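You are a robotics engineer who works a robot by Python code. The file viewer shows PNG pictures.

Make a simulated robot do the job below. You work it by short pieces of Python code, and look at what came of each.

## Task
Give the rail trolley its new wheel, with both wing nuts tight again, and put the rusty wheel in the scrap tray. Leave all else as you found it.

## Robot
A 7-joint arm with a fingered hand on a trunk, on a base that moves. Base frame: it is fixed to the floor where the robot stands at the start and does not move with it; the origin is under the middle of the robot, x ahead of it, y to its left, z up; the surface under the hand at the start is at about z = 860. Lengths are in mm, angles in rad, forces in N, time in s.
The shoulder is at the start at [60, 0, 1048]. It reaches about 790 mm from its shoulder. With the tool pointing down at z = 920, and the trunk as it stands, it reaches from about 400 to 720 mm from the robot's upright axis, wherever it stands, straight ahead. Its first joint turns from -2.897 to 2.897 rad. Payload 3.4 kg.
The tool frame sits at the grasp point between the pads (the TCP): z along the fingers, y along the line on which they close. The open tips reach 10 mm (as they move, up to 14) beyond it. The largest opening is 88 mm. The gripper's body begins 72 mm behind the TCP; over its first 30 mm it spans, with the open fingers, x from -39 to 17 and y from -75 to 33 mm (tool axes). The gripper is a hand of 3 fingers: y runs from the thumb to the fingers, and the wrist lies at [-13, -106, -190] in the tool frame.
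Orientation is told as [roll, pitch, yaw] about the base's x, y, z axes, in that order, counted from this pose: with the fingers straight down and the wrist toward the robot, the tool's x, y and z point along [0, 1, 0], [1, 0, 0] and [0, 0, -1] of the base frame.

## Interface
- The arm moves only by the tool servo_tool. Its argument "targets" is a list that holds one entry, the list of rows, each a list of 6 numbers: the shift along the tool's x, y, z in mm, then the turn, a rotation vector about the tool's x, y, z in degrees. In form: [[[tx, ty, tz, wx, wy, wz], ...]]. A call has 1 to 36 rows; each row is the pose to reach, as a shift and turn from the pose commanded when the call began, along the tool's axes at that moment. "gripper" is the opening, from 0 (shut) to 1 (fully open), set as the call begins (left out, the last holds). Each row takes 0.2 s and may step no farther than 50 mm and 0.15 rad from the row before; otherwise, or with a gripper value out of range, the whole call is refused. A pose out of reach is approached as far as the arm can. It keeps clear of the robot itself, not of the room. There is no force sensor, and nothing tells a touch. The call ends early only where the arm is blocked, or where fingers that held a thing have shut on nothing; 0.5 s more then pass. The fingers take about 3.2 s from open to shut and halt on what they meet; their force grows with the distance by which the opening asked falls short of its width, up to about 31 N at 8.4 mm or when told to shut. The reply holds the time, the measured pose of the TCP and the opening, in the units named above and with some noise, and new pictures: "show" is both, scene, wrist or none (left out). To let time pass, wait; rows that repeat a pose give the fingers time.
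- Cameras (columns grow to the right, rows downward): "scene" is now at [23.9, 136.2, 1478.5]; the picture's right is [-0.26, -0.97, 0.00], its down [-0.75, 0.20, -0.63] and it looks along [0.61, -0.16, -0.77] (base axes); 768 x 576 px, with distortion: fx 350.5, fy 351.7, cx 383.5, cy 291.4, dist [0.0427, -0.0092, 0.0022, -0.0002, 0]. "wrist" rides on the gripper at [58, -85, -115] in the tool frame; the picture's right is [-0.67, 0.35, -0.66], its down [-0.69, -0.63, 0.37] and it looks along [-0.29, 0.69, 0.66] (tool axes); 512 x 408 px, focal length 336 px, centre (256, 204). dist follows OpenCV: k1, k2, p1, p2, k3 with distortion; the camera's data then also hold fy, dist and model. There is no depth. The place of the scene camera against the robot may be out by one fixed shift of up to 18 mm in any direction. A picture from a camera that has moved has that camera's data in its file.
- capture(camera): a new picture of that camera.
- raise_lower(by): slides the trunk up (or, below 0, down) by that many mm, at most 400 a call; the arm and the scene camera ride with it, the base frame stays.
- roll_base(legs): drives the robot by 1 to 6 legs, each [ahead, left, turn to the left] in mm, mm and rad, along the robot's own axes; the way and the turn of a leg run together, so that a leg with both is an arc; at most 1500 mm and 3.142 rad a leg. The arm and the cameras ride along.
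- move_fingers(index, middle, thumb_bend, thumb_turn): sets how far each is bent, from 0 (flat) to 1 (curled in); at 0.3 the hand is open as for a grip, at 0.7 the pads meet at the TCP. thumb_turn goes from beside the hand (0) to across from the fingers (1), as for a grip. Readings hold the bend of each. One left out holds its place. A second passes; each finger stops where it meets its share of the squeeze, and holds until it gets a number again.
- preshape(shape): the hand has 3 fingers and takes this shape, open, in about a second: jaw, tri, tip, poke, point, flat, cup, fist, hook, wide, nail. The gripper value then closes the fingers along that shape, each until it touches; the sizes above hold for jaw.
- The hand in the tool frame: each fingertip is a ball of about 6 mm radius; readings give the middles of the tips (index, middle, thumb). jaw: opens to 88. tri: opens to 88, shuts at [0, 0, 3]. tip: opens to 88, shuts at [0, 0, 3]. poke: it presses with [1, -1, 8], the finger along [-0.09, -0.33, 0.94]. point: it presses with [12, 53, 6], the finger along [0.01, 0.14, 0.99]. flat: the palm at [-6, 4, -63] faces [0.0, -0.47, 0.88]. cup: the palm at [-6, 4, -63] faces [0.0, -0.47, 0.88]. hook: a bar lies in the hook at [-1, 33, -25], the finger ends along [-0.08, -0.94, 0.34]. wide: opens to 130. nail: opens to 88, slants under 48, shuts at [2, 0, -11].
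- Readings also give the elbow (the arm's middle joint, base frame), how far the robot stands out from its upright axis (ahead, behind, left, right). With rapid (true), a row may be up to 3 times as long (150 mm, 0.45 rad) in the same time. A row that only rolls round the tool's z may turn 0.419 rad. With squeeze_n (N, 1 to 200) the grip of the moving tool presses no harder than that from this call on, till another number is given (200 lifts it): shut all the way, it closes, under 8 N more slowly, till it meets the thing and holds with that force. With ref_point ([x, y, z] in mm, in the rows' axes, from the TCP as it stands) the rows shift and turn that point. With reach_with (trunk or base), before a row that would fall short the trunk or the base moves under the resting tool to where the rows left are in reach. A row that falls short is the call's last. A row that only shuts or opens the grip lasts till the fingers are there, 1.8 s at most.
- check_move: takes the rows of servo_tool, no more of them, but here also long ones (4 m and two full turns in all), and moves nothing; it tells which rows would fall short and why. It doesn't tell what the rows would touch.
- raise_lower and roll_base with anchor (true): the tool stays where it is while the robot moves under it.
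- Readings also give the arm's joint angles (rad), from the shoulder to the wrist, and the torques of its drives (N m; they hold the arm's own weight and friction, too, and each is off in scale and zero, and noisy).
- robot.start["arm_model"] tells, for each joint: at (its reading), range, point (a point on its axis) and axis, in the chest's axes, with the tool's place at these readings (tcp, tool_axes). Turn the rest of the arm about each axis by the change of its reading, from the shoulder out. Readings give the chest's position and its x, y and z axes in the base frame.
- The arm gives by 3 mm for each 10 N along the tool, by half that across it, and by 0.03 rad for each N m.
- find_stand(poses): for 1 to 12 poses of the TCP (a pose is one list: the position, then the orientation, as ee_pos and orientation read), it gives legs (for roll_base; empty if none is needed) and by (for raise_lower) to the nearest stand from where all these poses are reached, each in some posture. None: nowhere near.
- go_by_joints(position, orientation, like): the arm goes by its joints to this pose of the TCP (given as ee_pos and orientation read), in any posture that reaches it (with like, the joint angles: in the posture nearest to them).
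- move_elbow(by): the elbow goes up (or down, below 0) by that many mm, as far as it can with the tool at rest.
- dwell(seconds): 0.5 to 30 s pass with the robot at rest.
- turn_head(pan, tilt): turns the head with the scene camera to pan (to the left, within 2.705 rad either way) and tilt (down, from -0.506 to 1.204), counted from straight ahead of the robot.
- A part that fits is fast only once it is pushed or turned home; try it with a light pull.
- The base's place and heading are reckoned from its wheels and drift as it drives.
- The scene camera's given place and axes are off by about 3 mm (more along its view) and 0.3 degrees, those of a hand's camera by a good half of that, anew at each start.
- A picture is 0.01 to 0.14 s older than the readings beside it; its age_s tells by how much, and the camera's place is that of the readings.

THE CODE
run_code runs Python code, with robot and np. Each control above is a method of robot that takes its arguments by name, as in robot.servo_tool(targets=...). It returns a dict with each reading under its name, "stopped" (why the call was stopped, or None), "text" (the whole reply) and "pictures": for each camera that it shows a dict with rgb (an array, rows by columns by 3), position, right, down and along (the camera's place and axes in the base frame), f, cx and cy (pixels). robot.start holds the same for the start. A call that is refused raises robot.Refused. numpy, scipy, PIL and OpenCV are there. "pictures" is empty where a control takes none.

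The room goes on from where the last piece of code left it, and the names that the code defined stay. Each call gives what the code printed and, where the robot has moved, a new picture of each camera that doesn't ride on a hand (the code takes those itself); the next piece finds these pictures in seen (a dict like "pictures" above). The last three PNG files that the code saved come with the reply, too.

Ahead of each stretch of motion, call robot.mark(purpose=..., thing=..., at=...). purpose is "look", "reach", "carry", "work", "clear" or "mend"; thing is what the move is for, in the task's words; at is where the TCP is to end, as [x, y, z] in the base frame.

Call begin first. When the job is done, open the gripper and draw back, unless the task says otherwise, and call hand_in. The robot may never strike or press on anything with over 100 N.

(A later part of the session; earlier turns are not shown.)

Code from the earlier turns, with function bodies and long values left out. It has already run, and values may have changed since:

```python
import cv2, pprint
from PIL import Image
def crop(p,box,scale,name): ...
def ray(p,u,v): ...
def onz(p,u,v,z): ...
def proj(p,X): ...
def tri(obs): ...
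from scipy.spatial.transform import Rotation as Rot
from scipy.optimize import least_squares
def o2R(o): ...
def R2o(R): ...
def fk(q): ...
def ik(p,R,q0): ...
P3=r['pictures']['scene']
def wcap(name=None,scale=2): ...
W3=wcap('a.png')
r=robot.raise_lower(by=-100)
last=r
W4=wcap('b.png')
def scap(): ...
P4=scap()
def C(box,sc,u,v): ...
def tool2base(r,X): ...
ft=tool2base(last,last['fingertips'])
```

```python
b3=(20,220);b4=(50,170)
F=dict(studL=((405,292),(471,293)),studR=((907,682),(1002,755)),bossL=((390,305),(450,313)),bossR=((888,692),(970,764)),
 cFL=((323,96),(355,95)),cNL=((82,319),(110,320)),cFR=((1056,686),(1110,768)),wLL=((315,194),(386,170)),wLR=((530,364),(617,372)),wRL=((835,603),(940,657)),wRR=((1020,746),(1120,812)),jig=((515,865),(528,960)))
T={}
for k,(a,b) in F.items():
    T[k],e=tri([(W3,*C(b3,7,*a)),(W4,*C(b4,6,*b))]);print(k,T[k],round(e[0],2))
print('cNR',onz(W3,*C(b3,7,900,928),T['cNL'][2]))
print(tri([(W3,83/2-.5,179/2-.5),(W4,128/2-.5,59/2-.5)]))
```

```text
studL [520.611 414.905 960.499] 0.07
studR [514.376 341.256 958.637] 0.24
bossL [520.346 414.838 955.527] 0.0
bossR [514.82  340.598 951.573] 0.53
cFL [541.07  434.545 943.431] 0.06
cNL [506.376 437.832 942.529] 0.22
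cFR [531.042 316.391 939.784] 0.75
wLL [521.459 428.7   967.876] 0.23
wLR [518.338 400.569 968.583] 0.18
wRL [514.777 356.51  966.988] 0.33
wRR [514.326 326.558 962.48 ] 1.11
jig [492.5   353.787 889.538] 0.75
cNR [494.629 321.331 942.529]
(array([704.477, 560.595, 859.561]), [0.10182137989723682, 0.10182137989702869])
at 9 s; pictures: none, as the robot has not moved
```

```python
from scipy.interpolate import CubicSpline
H=-0.095  # robot heading
cmd=dict(p=np.array([496.4,371.3,1025.3]),R=o2R([0,-0.003,-0.093]))
def Ry(deg): return o2R([0,0,np.radians(deg)])
def cyaw(): return np.degrees(R2o(cmd['R'])[2])
LOG=[]
def send(poses,quiet=False,**kw):
    global last
    rows=[list(map(float,np.r_[cmd['R'].T@(p-cmd['p']),np.degrees(Rot.from_matrix(cmd['R'].T@R).as_rotvec())])) for p,R in poses]
    r=robot.servo_tool(targets=[rows],**kw); last=r; LOG.append(r)
    cmd['p'],cmd['R']=np.array(poses[-1][0],float),poses[-1][1]
    dp=np.array(r['ee_pos'])-cmd['p']; dr=np.degrees(Rot.from_matrix(o2R(r['orientation'])@cmd['R'].T).as_rotvec())
    if not quiet: print('t',r['time_s'],'pos',r['ee_pos'],'yaw %.1f'%np.degrees(r['orientation'][2]),'dp',dp.round(1),'dr',dr.round(2),'open',r['opening'],'tq',r['joint torques'])
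    if r['stopped']: print('STOPPED',r['stopped']); print(r['text']); raise RuntimeError('stopped')
    return r
def ease(n):
    t=np.arange(1,n+1)/n
    return t if n<4 else 0.5*t+0.5*(3*t**2-2*t**3)
def line(p,R=None,step=35,astep=0.13,frm=None,nmin=1):
    p0,Ra=frm if frm else (cmd['p'],cmd['R'])
    p=np.array(p,float); R=Ra if R is None else R
    w=Rot.from_matrix(R@Ra.T).as_rotvec()
    n=max(nmin,int(np.ceil(1.25*max(np.linalg.norm(p-p0)/step,np.linalg.norm(w)/astep))))
    return [(p0+(p-p0)*t,Rot.from_rotvec(w*t).as_matrix()@Ra) for t in ease(n)]
robot.mark(purpose='reach',thing='wing nut',at=[520,415,1000])
ps=line([520,415,1000],Ry(-95.5))
r=send(ps,gripper=0.62)
print(r['text'])
W5=wcap('a.png');R5=r
```

```text
t 13.8 pos [520.3, 415.6, 1000.8] yaw -95.4 dp [0.3 0.6 0.8] dr [0.18 0.1  0.1 ] open 54.7 tq [0.18, -12.72, 0.63, -3.12, -0.69, 0.07, -0.02]
time_s: 13.8
ee_pos: [520.3, 415.6, 1000.8]
orientation: [-0.002, 0.003, -1.665]
opening: 54.7
shape: jaw
bend: [0.45, 0.46, 0.45, 0.99]
fingertips: [[4.7, 33.3, 2.8], [-8.4, 32.8, 3.1], [0.2, -34.6, 3.9]]
joint angles: [-0.133, 0.431, 0.382, 1.215, -0.733, 1.82, 2.0]
joint torques: [0.18, -12.72, 0.63, -3.12, -0.69, 0.07, -0.02]
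elbow: [230.6, 407.2, 1171.4]
joints allow a turn about the tool's z of: [0.349, -3.665]
trunk travel left (down, up): [-421.0, 169.0]
robot x, y, heading: [30.1, 392.4, -0.095]
stands out: [562.0, 245.0, 261.0, 260.0]
chest position: [32.1, 393.7, 946.8]
chest axes: [[0.9955, -0.0943, 0.0002], [0.0943, 0.9955, -0.0008], [-0.0001, 0.0008, 1.0]]
head pan, tilt: [-0.201, 0.799]
at 14 s; pictures: scene, a.png
```

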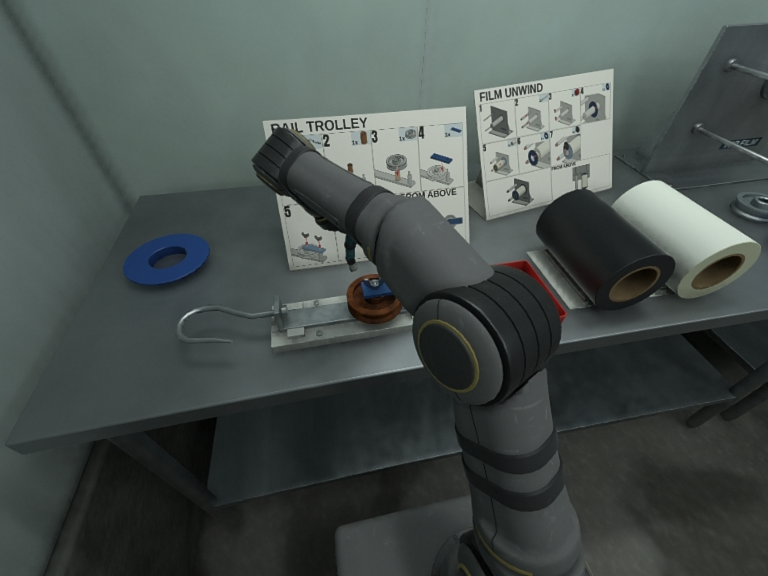

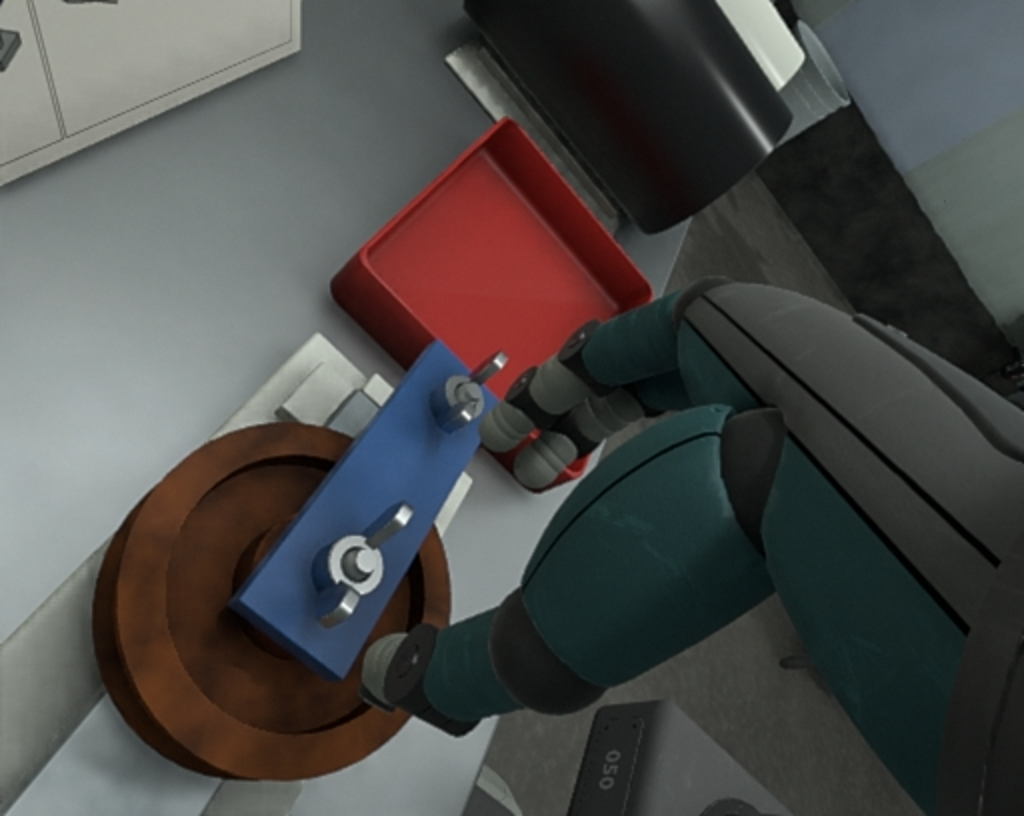

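```python
b5=(105,160)
crop(W5,(105,160,295,360),6,'a.png')
```

```text
at 14 s; pictures: a.png
```

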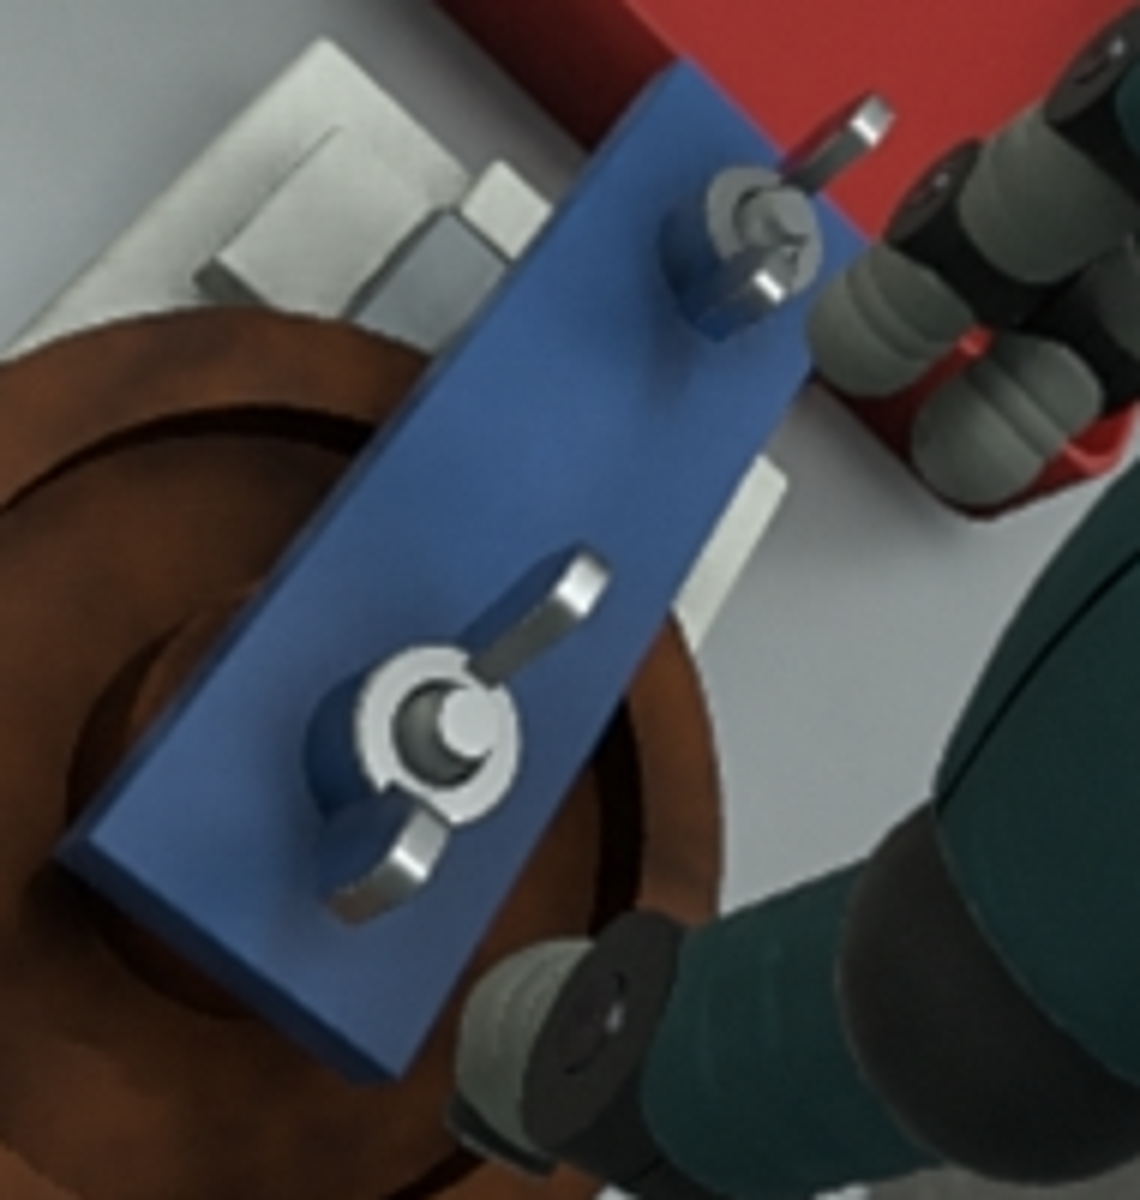

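```python
OBS=[]  # (view key, name, u, v)
V=dict(W3=W3,W4=W4,W5=W5)
for k,(a,b) in F.items():
    if k=='jig': continue
    OBS.append(('W3',k,*C(b3,7,*a)))
    if k!='wRR': OBS.append(('W4',k,*C(b4,6,*b)))
OBS.append(('W3','cNR',*C(b3,7,900,928)))
for k,a in dict(studL=(472,721),bossL=(438,736),studR=(783,213),bossR=(765,232),cFL=(88,840),cNL=(402,1075),cFR=(684,58),cNR=(872,243),wLL=(412,855),wLR=(583,585),wRL=(770,283),wRR=(873,121)).items(): OBS.append(('W5',k,*C(b5,6,*a)))
def ortho(p):
    M=np.array([p['right'],p['down'],p['along']]).T
    u,_,vt=np.linalg.svd(M); return u@vt
def adj(p,c,e=None):
    M=ortho(p); q=dict(p)
    q['position']=np.array(p['position'])+M@c[:3]
    M=M@Rot.from_rotvec(c[3:6]).as_matrix()
    if e is not None:
        q['position']=q['position']+e[:3]; M=Rot.from_rotvec(e[3:]).as_matrix()@M
    q['right'],q['down'],q['along']=M.T
    return q
# camera in the tool frame
Rt=o2R(R5['orientation'])
WT=dict(position=Rt.T@(W5['position']-R5['ee_pos']),right=Rt.T@W5['right'],down=Rt.T@W5['down'],along=Rt.T@W5['along'],f=W5['f'],cx=256.,cy=204.)
print(WT)
TIPS=[([5.4,48.7,2.3],(260.25,195.25)),([-9.1,50.2,3.5],(277.75,212)),([4.7,33.3,2.8],C(b5,6,872,330)),([-8.4,32.8,3.1],C(b5,6,976,442))]
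print([proj(WT,a)[0]-b for a,b in TIPS])
def bundle(tipw=0.3,verbose=True):
    names=sorted({o[1] for o in OBS}); vs=sorted({o[0] for o in OBS})
    X0=[tri([(V[o[0]],o[2],o[3]) for o in OBS if o[1]==n])[0] for n in names]
    def un(x): return x[:6],x[6:6+6*len(vs)].reshape(-1,6),dict(zip(names,x[6+6*len(vs):].reshape(-1,3)))
    def f(x):
        c,E,X=un(x); res=[c[:3]/2,c[3:]/0.003,(E[:,:3]/0.3).ravel(),(E[:,3:]/0.0015).ravel()]
        for v,e in zip(vs,E):
            oo=[o for o in OBS if o[0]==v]
            res.append(((proj(adj(V[v],c,e),[X[o[1]] for o in oo])-[o[2:] for o in oo])/0.5).ravel())
        res.append(((proj(adj(WT,c),[a for a,b in TIPS])-[b for a,b in TIPS])*tipw).ravel())
        for g in (('cFL','cNL','cFR','cNR'),('studL','studR'),('bossL','bossR')):
            z=np.array([X[k][2] for k in g if k in X]); res.append((z-z.mean())/0.15)
        return np.concatenate(res)
    r=least_squares(f,np.r_[np.zeros(6+6*len(vs)),np.ravel(X0)],x_scale='jac')
    c,E,X=un(r.x)
    if verbose:
        print('cost',r.cost,'c',c,'sd',np.sqrt(np.diag(np.linalg.inv(r.jac.T@r.jac)))[:6])
        for k in X: print(k,X[k].round(1))
    return c,X
CAL,X=bundle(0.0); CAL,X=bundle(0.3)
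```

```text
{'position': array([  57.633,  -84.26 , -115.163]), 'right': array([-0.67 ,  0.348, -0.656]), 'down': array([-0.685, -0.63 ,  0.366]), 'along': array([-0.286,  0.695,  0.66 ]), 'f': 336.3, 'cx': 256.0, 'cy': 204.0}
[array([ 3.397, -0.248]), array([ 2.317, -0.099]), array([ 4.221, -0.072]), array([ 2.791, -1.216])]
cost 22.13657692730159 c [-0.113  0.123 -0.172 -0.     0.004 -0.002] sd [1.471 0.981 1.519 0.003 0.002 0.003]
bossL [523.4 413.3 949.8]
bossR [516.1 338.7 949.8]
cFL [543.4 433.6 939.4]
cFR [531.9 315.1 939.4]
cNL [507.7 436.8 939.4]
cNR [497.  318.1 939.4]
studL [523.4 413.2 955.1]
studR [516.7 338.6 955. ]
wLL [525.  427.9 961. ]
wLR [522.  398.6 961.8]
wRL [517.8 353.6 961.2]
wRR [514.8 324.3 961.7]
cost 22.509052485011942 c [ 0.678 -0.275 -0.692  0.     0.004 -0.002] sd [0.836 0.677 1.258 0.003 0.002 0.003]
bossL [523.4 413.2 951.1]
bossR [516.1 338.7 951.2]
cFL [543.4 433.5 940.8]
cFR [531.9 315.1 940.7]
cNL [507.8 436.7 940.8]
cNR [497.1 318.2 940.7]
studL [523.4 413.1 956.4]
studR [516.7 338.6 956.3]
wLL [525.  427.8 962.3]
wLR [522.  398.5 963.1]
wRL [517.8 353.6 962.5]
wRR [514.9 324.4 963. ]
at 14 s; pictures: none, as the robot has not moved
```

```python
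SL=np.array([523.4,413.2]);SR=np.array([516.5,338.6])
ax=np.r_[(SL-SR)/np.linalg.norm(SL-SR),0];nx=np.array([ax[1],-ax[0],0]);print(ax,nx,np.degrees(np.arctan2(nx[1],nx[0])))
def onplane(p,u,v,pt,n):
    o,r=ray(p,u,v);return o+r*((pt-o)@n)/(r@n)
w=adj(W4,CAL);o=np.r_[SL,940.7]
for uv in [(328,150),(297,183),(305,245),(345,290),(390,265),(392,208),(357,175),(500,362),(575,368),(610,392),(627,412),(596,442),(520,432),(480,410)]:
    q=onplane(w,*C(b4,6,*uv),o-2*nx,nx)-o;print(uv,round(q@ax,1),round(q[2],1))
w=adj(W5,CAL)
for uv,z in [((358,730),951),((520,742),951),((438,646),951),((393,732),951),((440,721),956.3),((505,721),956.3),((568,560),962.5),((605,580),962.5),((305,760),940.7)]:
    q=onz(w,*C(b5,6,*uv),z)-o;print(uv,round(q@ax,1),round(q@nx,1),np.linalg.norm(q[:2]).round(1))
```

```text
[0.092 0.996 0.   ] [ 0.996 -0.092  0.   ] -5.284440330200518
(328, 150) 19.3 22.5
(297, 183) 19.2 14.3
(305, 245) 14.7 6.2
(345, 290) 8.9 4.5
(390, 265) 7.8 14.0
(392, 208) 11.5 22.2
(357, 175) 15.9 22.6
(500, 362) -6.4 13.6
(575, 368) -11.3 22.1
(610, 392) -15.2 23.0
(627, 412) -17.9 22.3
(596, 442) -18.8 14.0
(520, 432) -13.5 5.5
(480, 410) -9.1 3.6
(358, 730) 4.3 6.8 8.0
(520, 742) -5.1 -7.0 8.7
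(438, 646) -7.1 4.9 8.7
(393, 732) 2.3 3.9 4.6
(440, 721) 1.3 2.5 2.8
(505, 721) -2.8 -2.7 3.9
(568, 560) -16.0 2.5 16.2
(605, 580) -17.1 -1.6 17.2
(305, 760) 4.7 6.4 7.9
at 14 s; pictures: none, as the robot has not moved
```

```python
G=np.array([-0.8,0.3,0])   # nut axis in the tool frame
def at(c,z,yaw,g=None):
    R=Ry(yaw); return (np.r_[c[:2],z]-R@(G if g is None else g),R)
robot.mark(purpose='reach',thing='wing nut',at=[523.4,413.2,959.5])
r=send(line(*at(SL,959.3,-93.3),step=14))
W6=wcap();crop(W6,(150,180,330,360),5,'a.png')
r=send([(cmd['p'],cmd['R'])],gripper=0.0,squeeze_n=30)
print(r['fingertips'],r['bend'])
W7=wcap();crop(W7,(150,180,330,360),5,'b.png')
```

```text
t 15.1 pos [525.1, 413.2, 959.1] yaw -93.6 dp [ 0.9 -0.3 -0.2] dr [-0.1   0.24 -0.32] open 54.7 tq [0.05, -12.95, 0.73, -2.86, -0.6, -0.03, 0.05]
t 17.7 pos [526.0, 413.4, 961.1] yaw -93.6 dp [ 1.8 -0.1  1.8] dr [-0.11  0.12 -0.32] open 10.3 tq [-0.21, -11.51, 1.2, -2.58, 0.05, -0.11, -0.05]
[[5.1, 4.9, 3.9], [-10.7, 8.0, 3.9], [0.0, -23.7, 3.0]] [0.7, 0.68, 0.56, 1.0]
at 18 s; pictures: scene, a.png, b.png
```

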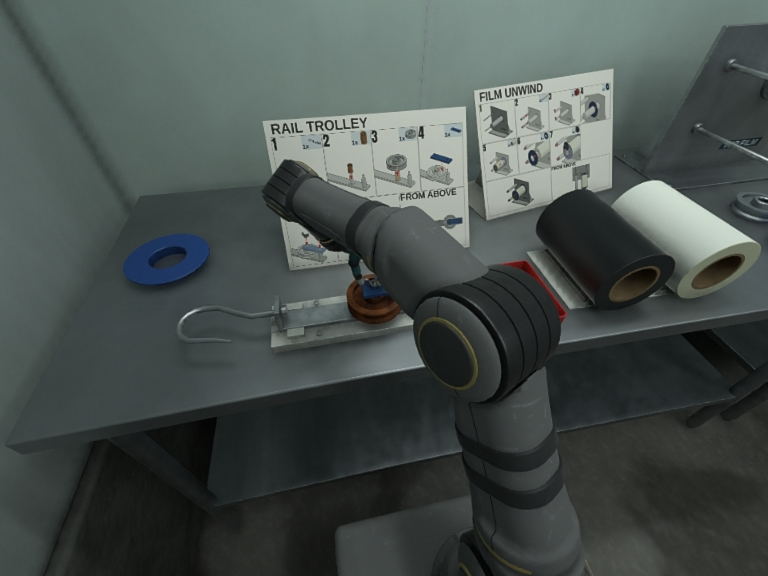

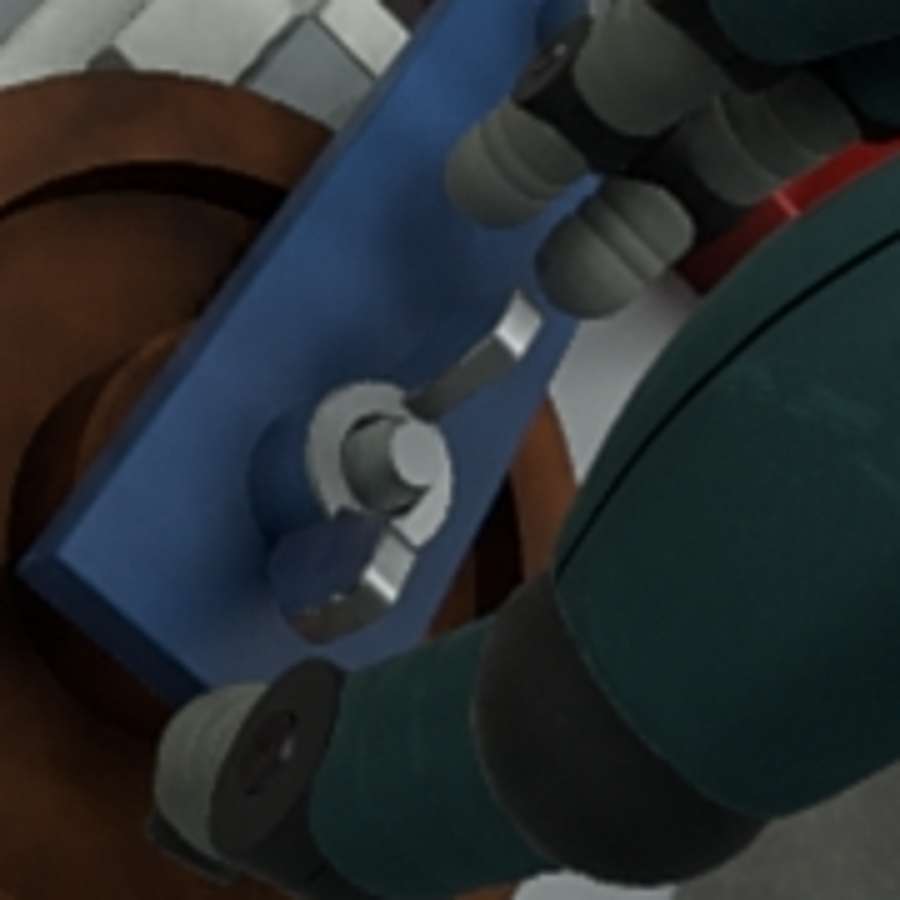

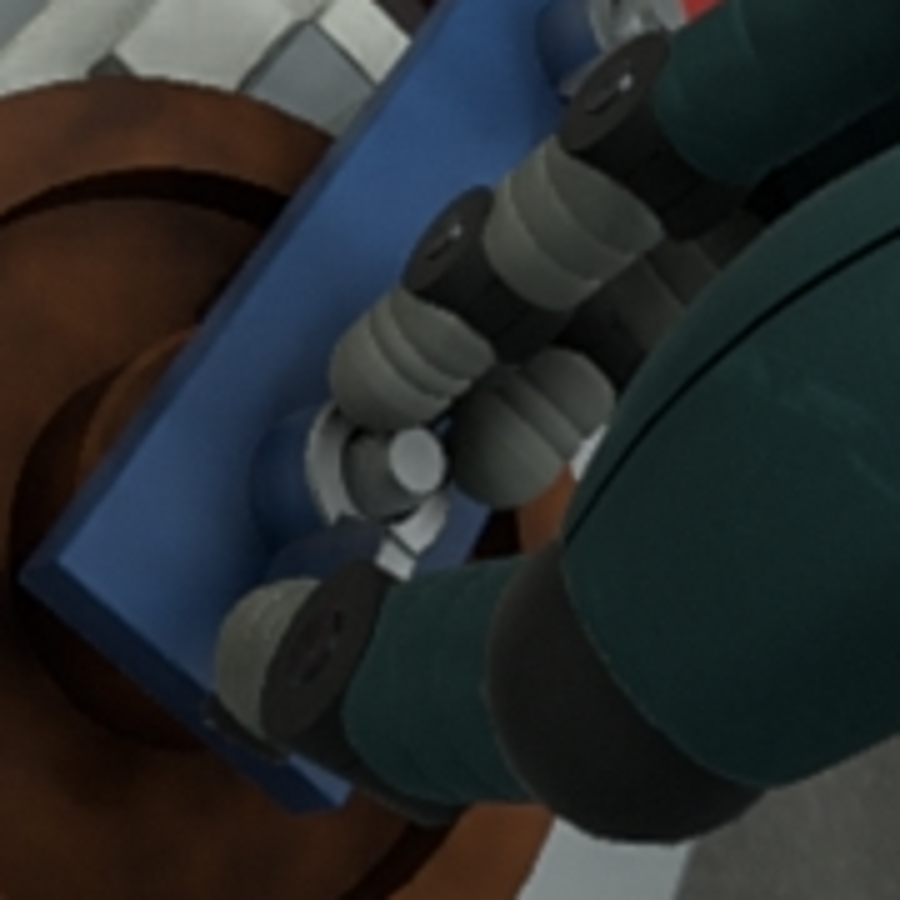

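```python
def arc(c,z0,z1,y0,y1,dstep=12,g=None):
    n=max(1,int(np.ceil(1.25*abs(y1-y0)/dstep)))
    return [at(c,z0+(z1-z0)*t,y0+(y1-y0)*t,g) for t in ease(n)]
robot.mark(purpose='work',thing='wing nut',at=[523.4,413.2,960.5])
r=send(arc(SL,959.3,960.3,-93.3,-70,dstep=6))
print(r['fingertips'],r['bend'])
W8=wcap();crop(W8,(150,180,330,360),5,'b.png')
```

```text
t 19.4 pos [525.1, 416.7, 960.8] yaw -69.9 dp [1.1 2.9 0.5] dr [-0.42 -0.03  0.1 ] open 8.3 tq [1.5, -9.44, -0.68, -1.8, -0.47, 0.45, -0.1]
[[7.1, 4.0, 4.2], [-9.8, 8.9, 5.3], [0.8, -21.9, 2.5]] [0.7, 0.66, 0.56, 1.0]
at 19 s; pictures: scene, b.png
```

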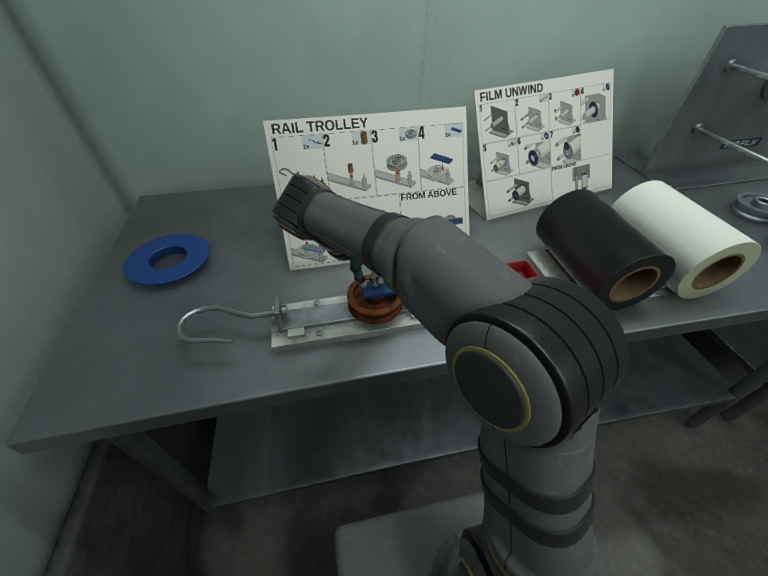

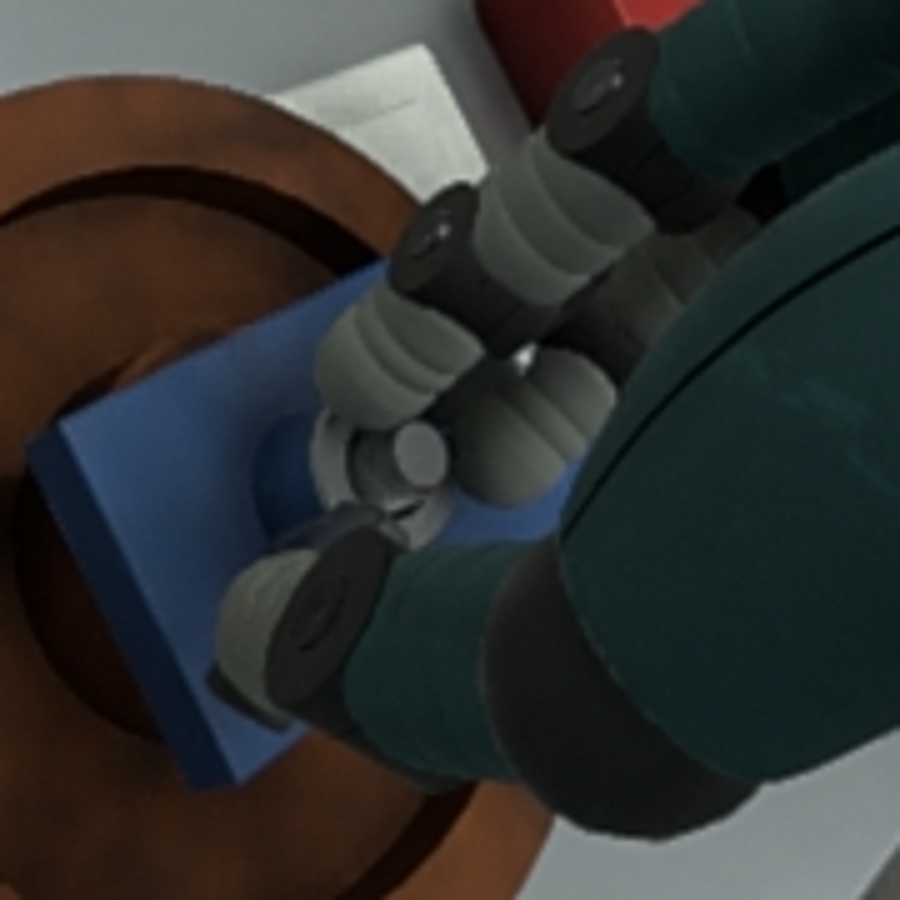

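```python
WING=[(6.5,10),(7,13.6),(11.4,22),(15.5,22.6),(18.6,21.5),(19,14),(14,5.8),(8.5,3.5)]
def nutlines(c,z0,ang,Rm=None):
    a=np.radians(ang); u=np.array([-np.sin(a),np.cos(a),0]); n=np.array([np.cos(a),np.sin(a),0]); e=np.array([0,0,1.])
    if Rm is not None: u,n,e=Rm@u,Rm@n,Rm@e
    o=np.r_[c[:2],z0]; L=[]; t=np.linspace(0,2*np.pi,40)
    for rr,h in((8.5,10.3),(4.6,10.3),(8.5,0)): L.append(o+h*e+rr*(np.outer(np.cos(t),u)+np.outer(np.sin(t),n)))
    for sg in(1,-1):
        for d in(2,-2): L.append(np.array([o+sg*a_*u+h*e+d*n for a_,h in WING]))
    return L
def circ(c,z,rr):
    t=np.linspace(0,2*np.pi,72); return np.c_[c[0]+rr*np.cos(t),c[1]+rr*np.sin(t),z+0*t]
def overlay(p,lines,box,sc,name=None,cal=True,col=(255,255,0),gain=1.4):
    q=adj(p,CAL) if cal else p
    im=Image.fromarray(p['rgb']).crop(box); im=np.array(im.resize((int(im.width*sc),int(im.height*sc)),Image.BICUBIC))
    im=np.clip(im*gain,0,255).astype(np.uint8)
    for l in lines:
        uv=(proj(q,l)+.5-box[:2])*sc
        cv2.polylines(im,[np.round(uv*8).astype(np.int32)],False,col,1,cv2.LINE_AA,3)
    if name: Image.fromarray(im).save(name)
    return im
NB=(180,215,290,325)
def side(ims,name): Image.fromarray(np.hstack(ims)).save(name)
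side([overlay(W6,nutlines(SL,940.7,-5.5)+[circ(SL,956.3,3)],NB,6),overlay(W8,nutlines(SL,940.7,8)+[circ(SL,956.3,3)],NB,6)],'a.png')
```

```text
at 19 s; pictures: a.png
```

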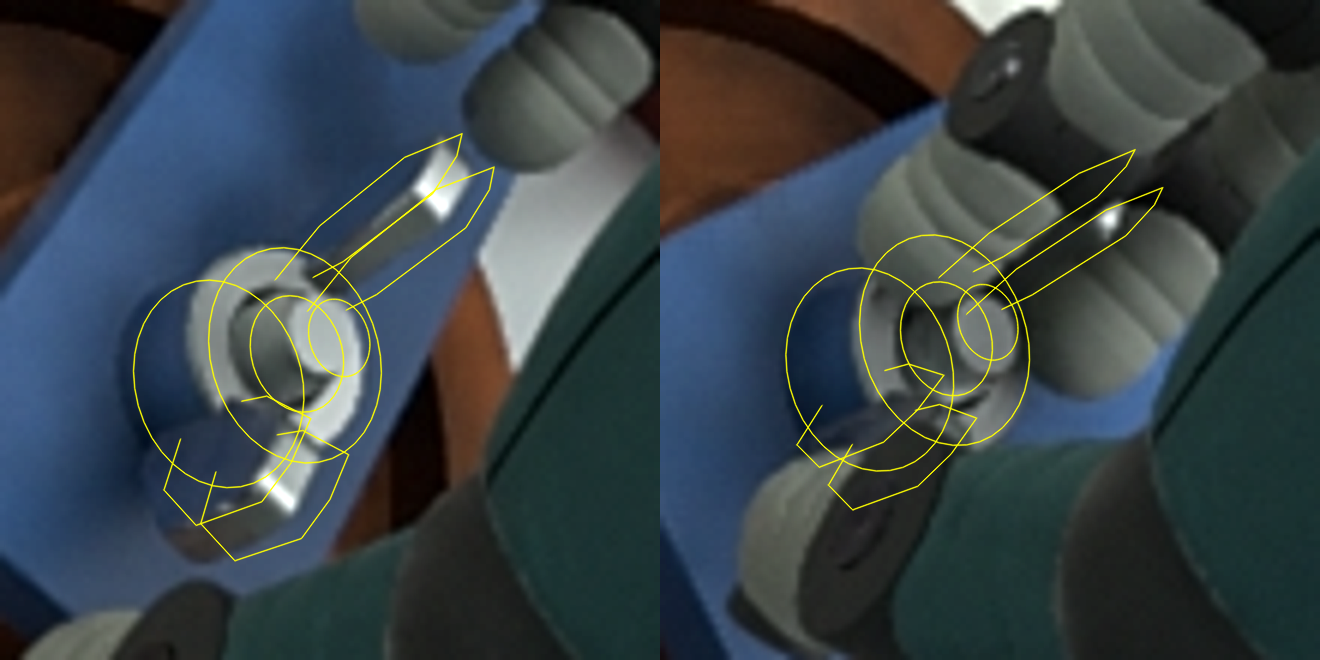

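```python
robot.mark(purpose='mend',thing='wing nut',at=[523.4,413.2,960])
r=send([(cmd['p'],cmd['R'])],gripper=0.57)
print(r['fingertips'])
W9=wcap()
r=send(arc(SL,960.3,958,-70,5,dstep=18))
print(r['fingertips'],r['joint angles'])
W10=wcap()
side([overlay(W9,nutlines(SL,940.7,-5.5)+[circ(SL,956.3,3)],NB,6),overlay(W10,nutlines(SL,940.7,-5.5)+[circ(SL,956.3,3)],NB,6)],'a.png')
crop(W9,(150,180,330,360),6,'b.png');crop(W10,(150,180,330,360),6,'c.png')
```

```text
t 21.0 pos [524.0, 413.2, 959.4] yaw -70.1 dp [-0.  -0.6 -0.9] dr [-0.33  0.06 -0.07] open 50.7 tq [0.07, -11.42, 0.6, -3.24, -0.63, -0.05, 0.02]
[[4.5, 30.6, 3.0], [-9.2, 31.0, 3.7], [0.2, -32.6, 3.3]]
t 23.0 pos [524.4, 414.0, 958.5] yaw 4.6 dp [1.4 0.  0.5] dr [-0.04 -0.18 -0.36] open 50.1 tq [0.15, -7.57, 0.1, -3.41, 0.01, -0.4, 0.02]
[[4.5, 30.6, 3.0], [-9.2, 31.0, 3.7], [0.2, -32.6, 3.3]] [0.124, -0.056, 0.227, 1.932, 0.091, 0.616, -0.126]
at 23 s; pictures: scene, a.png, b.png, c.png
```

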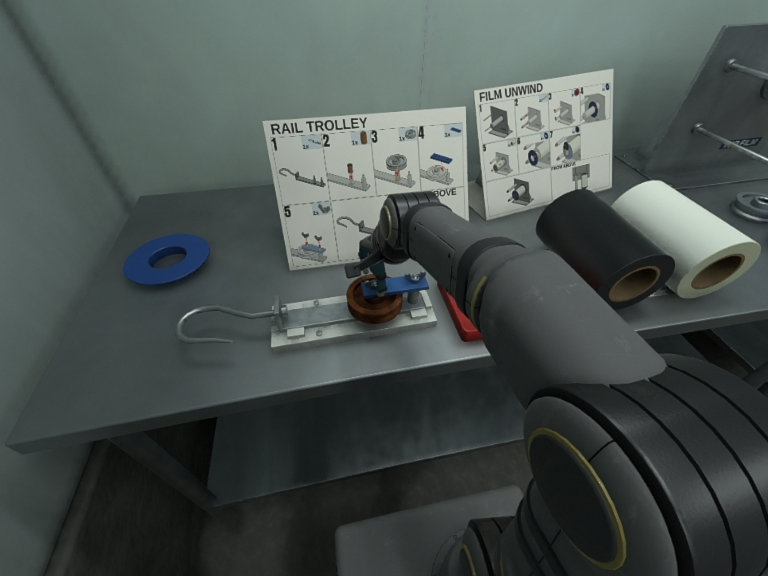

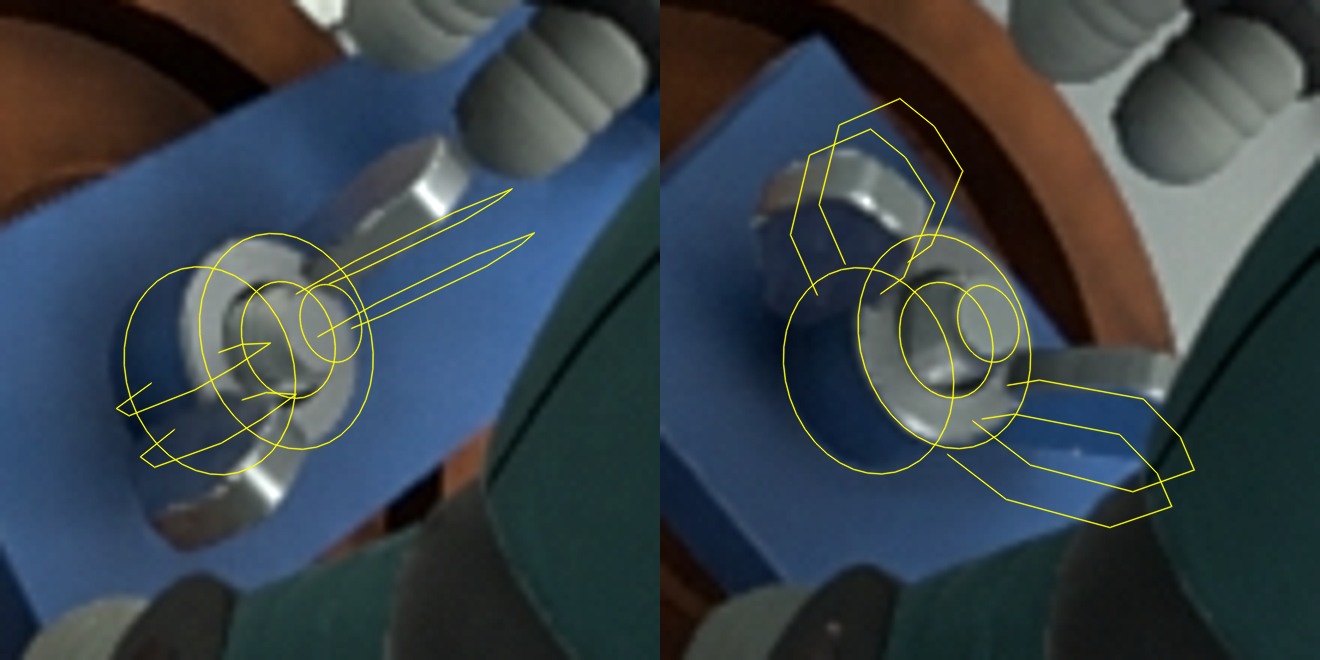

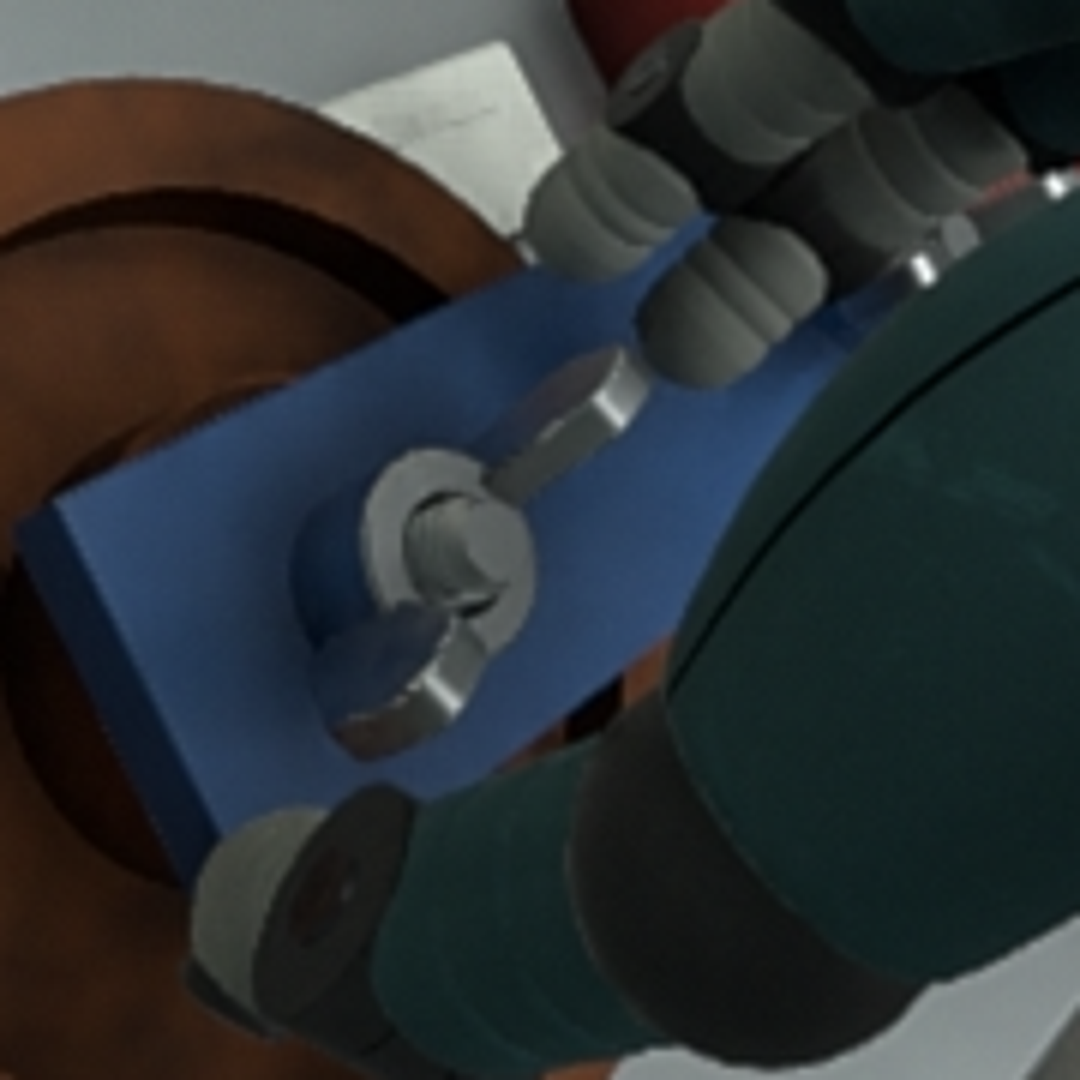

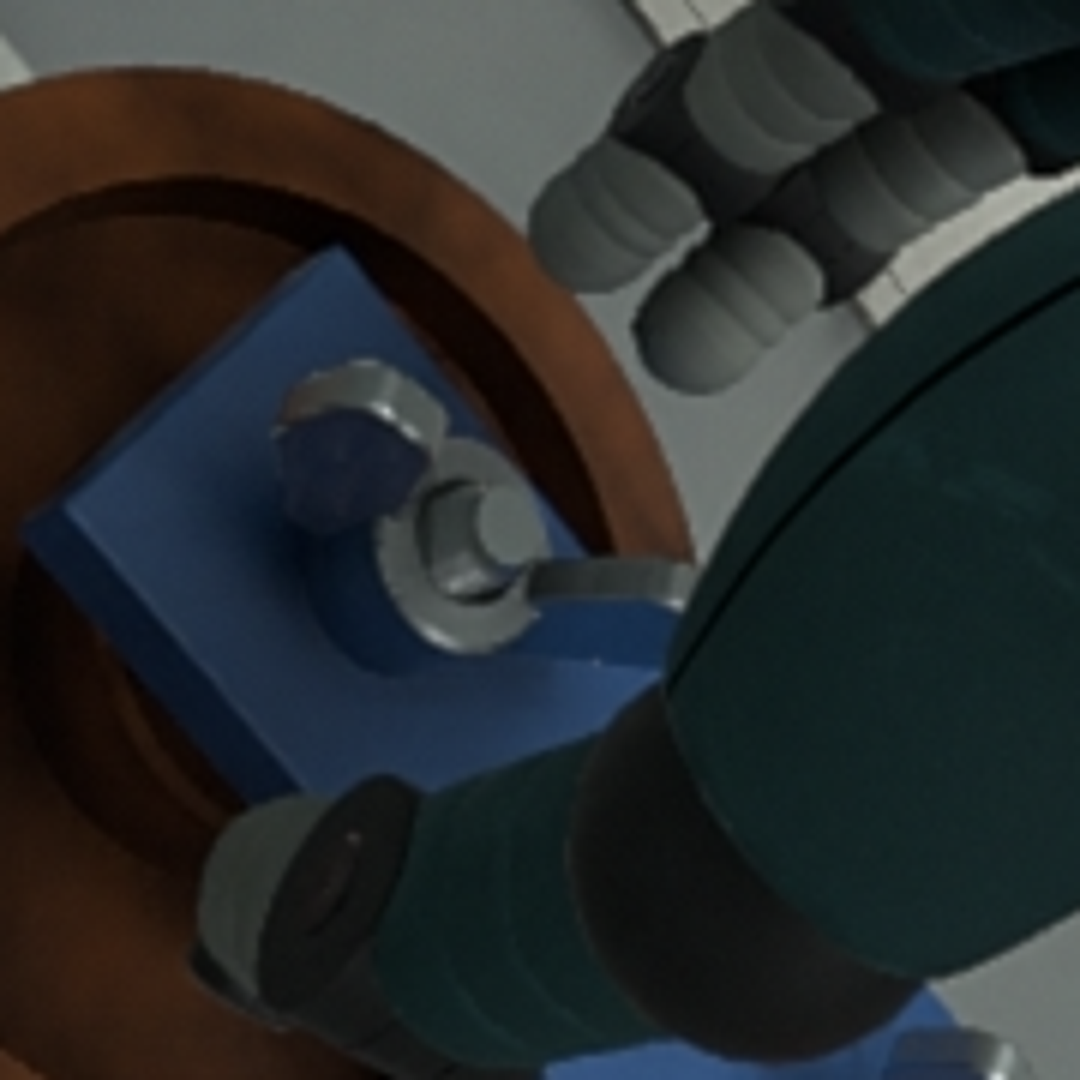

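```python
bb=(150,180)
V.update(W6=W6,W9=W9,W10=W10)
for k,a in dict(studL=(416,457),bossL=(379,469),cFL=(56,553)).items(): OBS.append(('W6',k,*C(bb,5,*a)))
for k,a in dict(studL=(493,537),bossL=(449,553),cFL=(54,500)).items(): OBS.append(('W9',k,*C(bb,6,*a)))
for k,a in dict(studL=(508,527),bossL=(463,546),cFL=(342,246),cNL=(69,514)).items(): OBS.append(('W10',k,*C(bb,6,*a)))
CAL,X=bundle(0.3)
def wingang(p,uv1,uv2,z):
    q=adj(p,CAL);a=onz(q,*uv1,z);b=onz(q,*uv2,z);d=a-b
    return (np.degrees(np.arctan2(-d[0],d[1]))+90)%180-90,np.linalg.norm(d),(a+b)/2
print(wingang(W9,C(bb,6,445,700),C(bb,6,614,402),962.5),wingang(W10,C(bb,6,385,390),C(bb,6,680,585),962.5))
```

```text
cost 31.128272747631588 c [ 0.732 -0.354 -1.251 -0.     0.002 -0.002] sd [0.813 0.611 1.051 0.003 0.002 0.002]
bossL [523.8 413.4 949.4]
bossR [516.5 338.3 949.5]
cFL [543.9 434.  939. ]
cFR [532.4 314.6 939. ]
cNL [507.8 437.1 939. ]
cNR [497.3 317.7 939. ]
studL [523.8 413.4 955.1]
studR [517.  338.4 954.9]
wLL [525.3 428.2 961. ]
wLR [522.4 398.6 961.7]
wRL [518.1 353.4 961.1]
wRR [515.2 324.  961.6]
(np.float64(17.050108965516685), np.float64(29.744846422613882), array([523.16 , 417.072, 962.5  ])) (np.float64(15.21454305443676), np.float64(29.8959229588155), array([523.156, 415.682, 962.5  ]))
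at 23 s; pictures: none, as the robot has not moved
```

```python
SL=np.array([523.8,413.4]);SR=np.array([516.8,338.4]);Z0=939.2
robot.mark(purpose='reach',thing='wing nut',at=[523.8,413.4,950.3])
r=send(arc(SL,958,950.2,5,19,dstep=6),gripper=0.3)
r=send([(cmd['p'],cmd['R'])],gripper=0.0,squeeze_n=12)
print(r['fingertips'],r['bend'])
W11=wcap()
overlay(W11,nutlines(SL,Z0,15)+[circ(SL,955.1,3)],(150,180,330,360),6,'a.png');
```

```text
t 24.1 pos [523.0, 414.4, 949.7] yaw 18.7 dp [-0.3  0.3 -0.5] dr [-0.15  0.07 -0.26] open 24.5 tq [0.21, -9.72, 0.1, -4.28, 0.47, -1.08, -0.01]
t 25.4 pos [523.2, 414.8, 950.0] yaw 18.5 dp [-0.1  0.7 -0.2] dr [-0.25  0.03 -0.49] open 16.2 tq [0.4, -8.76, -0.12, -3.94, 0.06, -0.8, 0.0]
[[4.9, 11.4, 2.8], [-9.3, 11.7, 2.5], [0.9, -10.3, 0.8]] [0.67, 0.66, 0.63, 1.0]
at 25 s; pictures: scene, a.png
```

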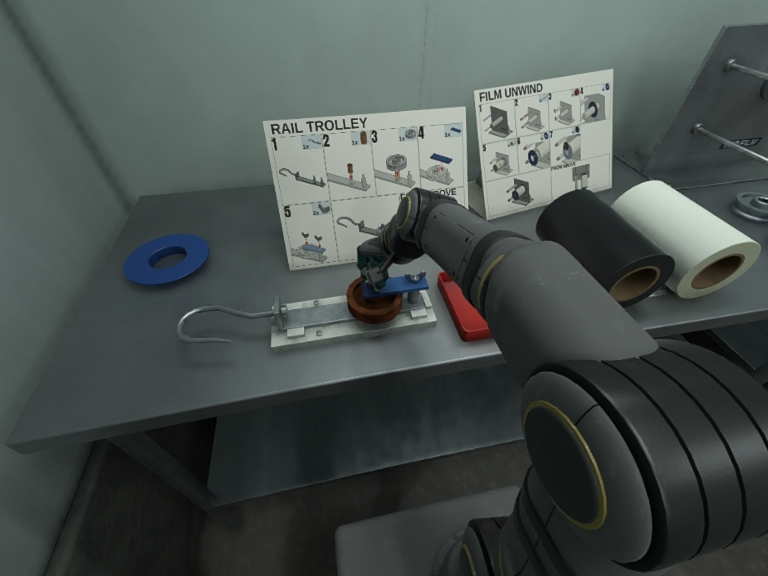

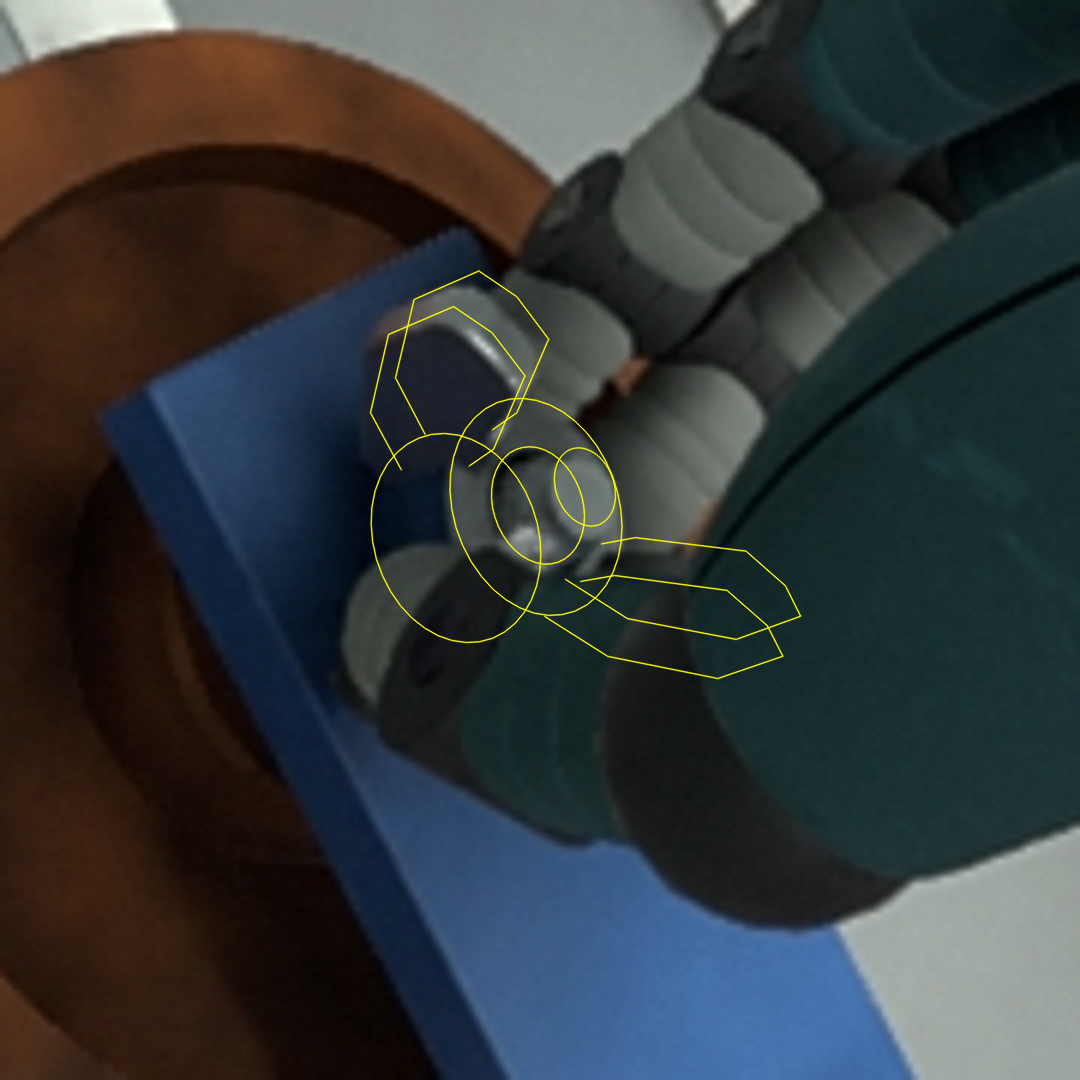

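```python
def tipcirc(r,p,rr=6):
    L=[];q=adj(p,CAL)
    for c in tool2base(r,r['fingertips']):
        d=c-q['position'];d/=np.linalg.norm(d);a=np.cross(d,[0,0,1]);a/=np.linalg.norm(a);b=np.cross(d,a);t=np.linspace(0,2*np.pi,40)
        L.append(c+rr*(np.outer(np.cos(t),a)+np.outer(np.sin(t),b)))
    return L
side([overlay(W11,tipcirc(last,W11),(170,190,300,360),5),overlay(W10,tipcirc(LOG[-3],W10),(170,190,300,360),5)],'a.png')
crop(scap(),(330,250,440,330),9,'b.png')
```

```text
at 25 s; pictures: a.png, b.png
```

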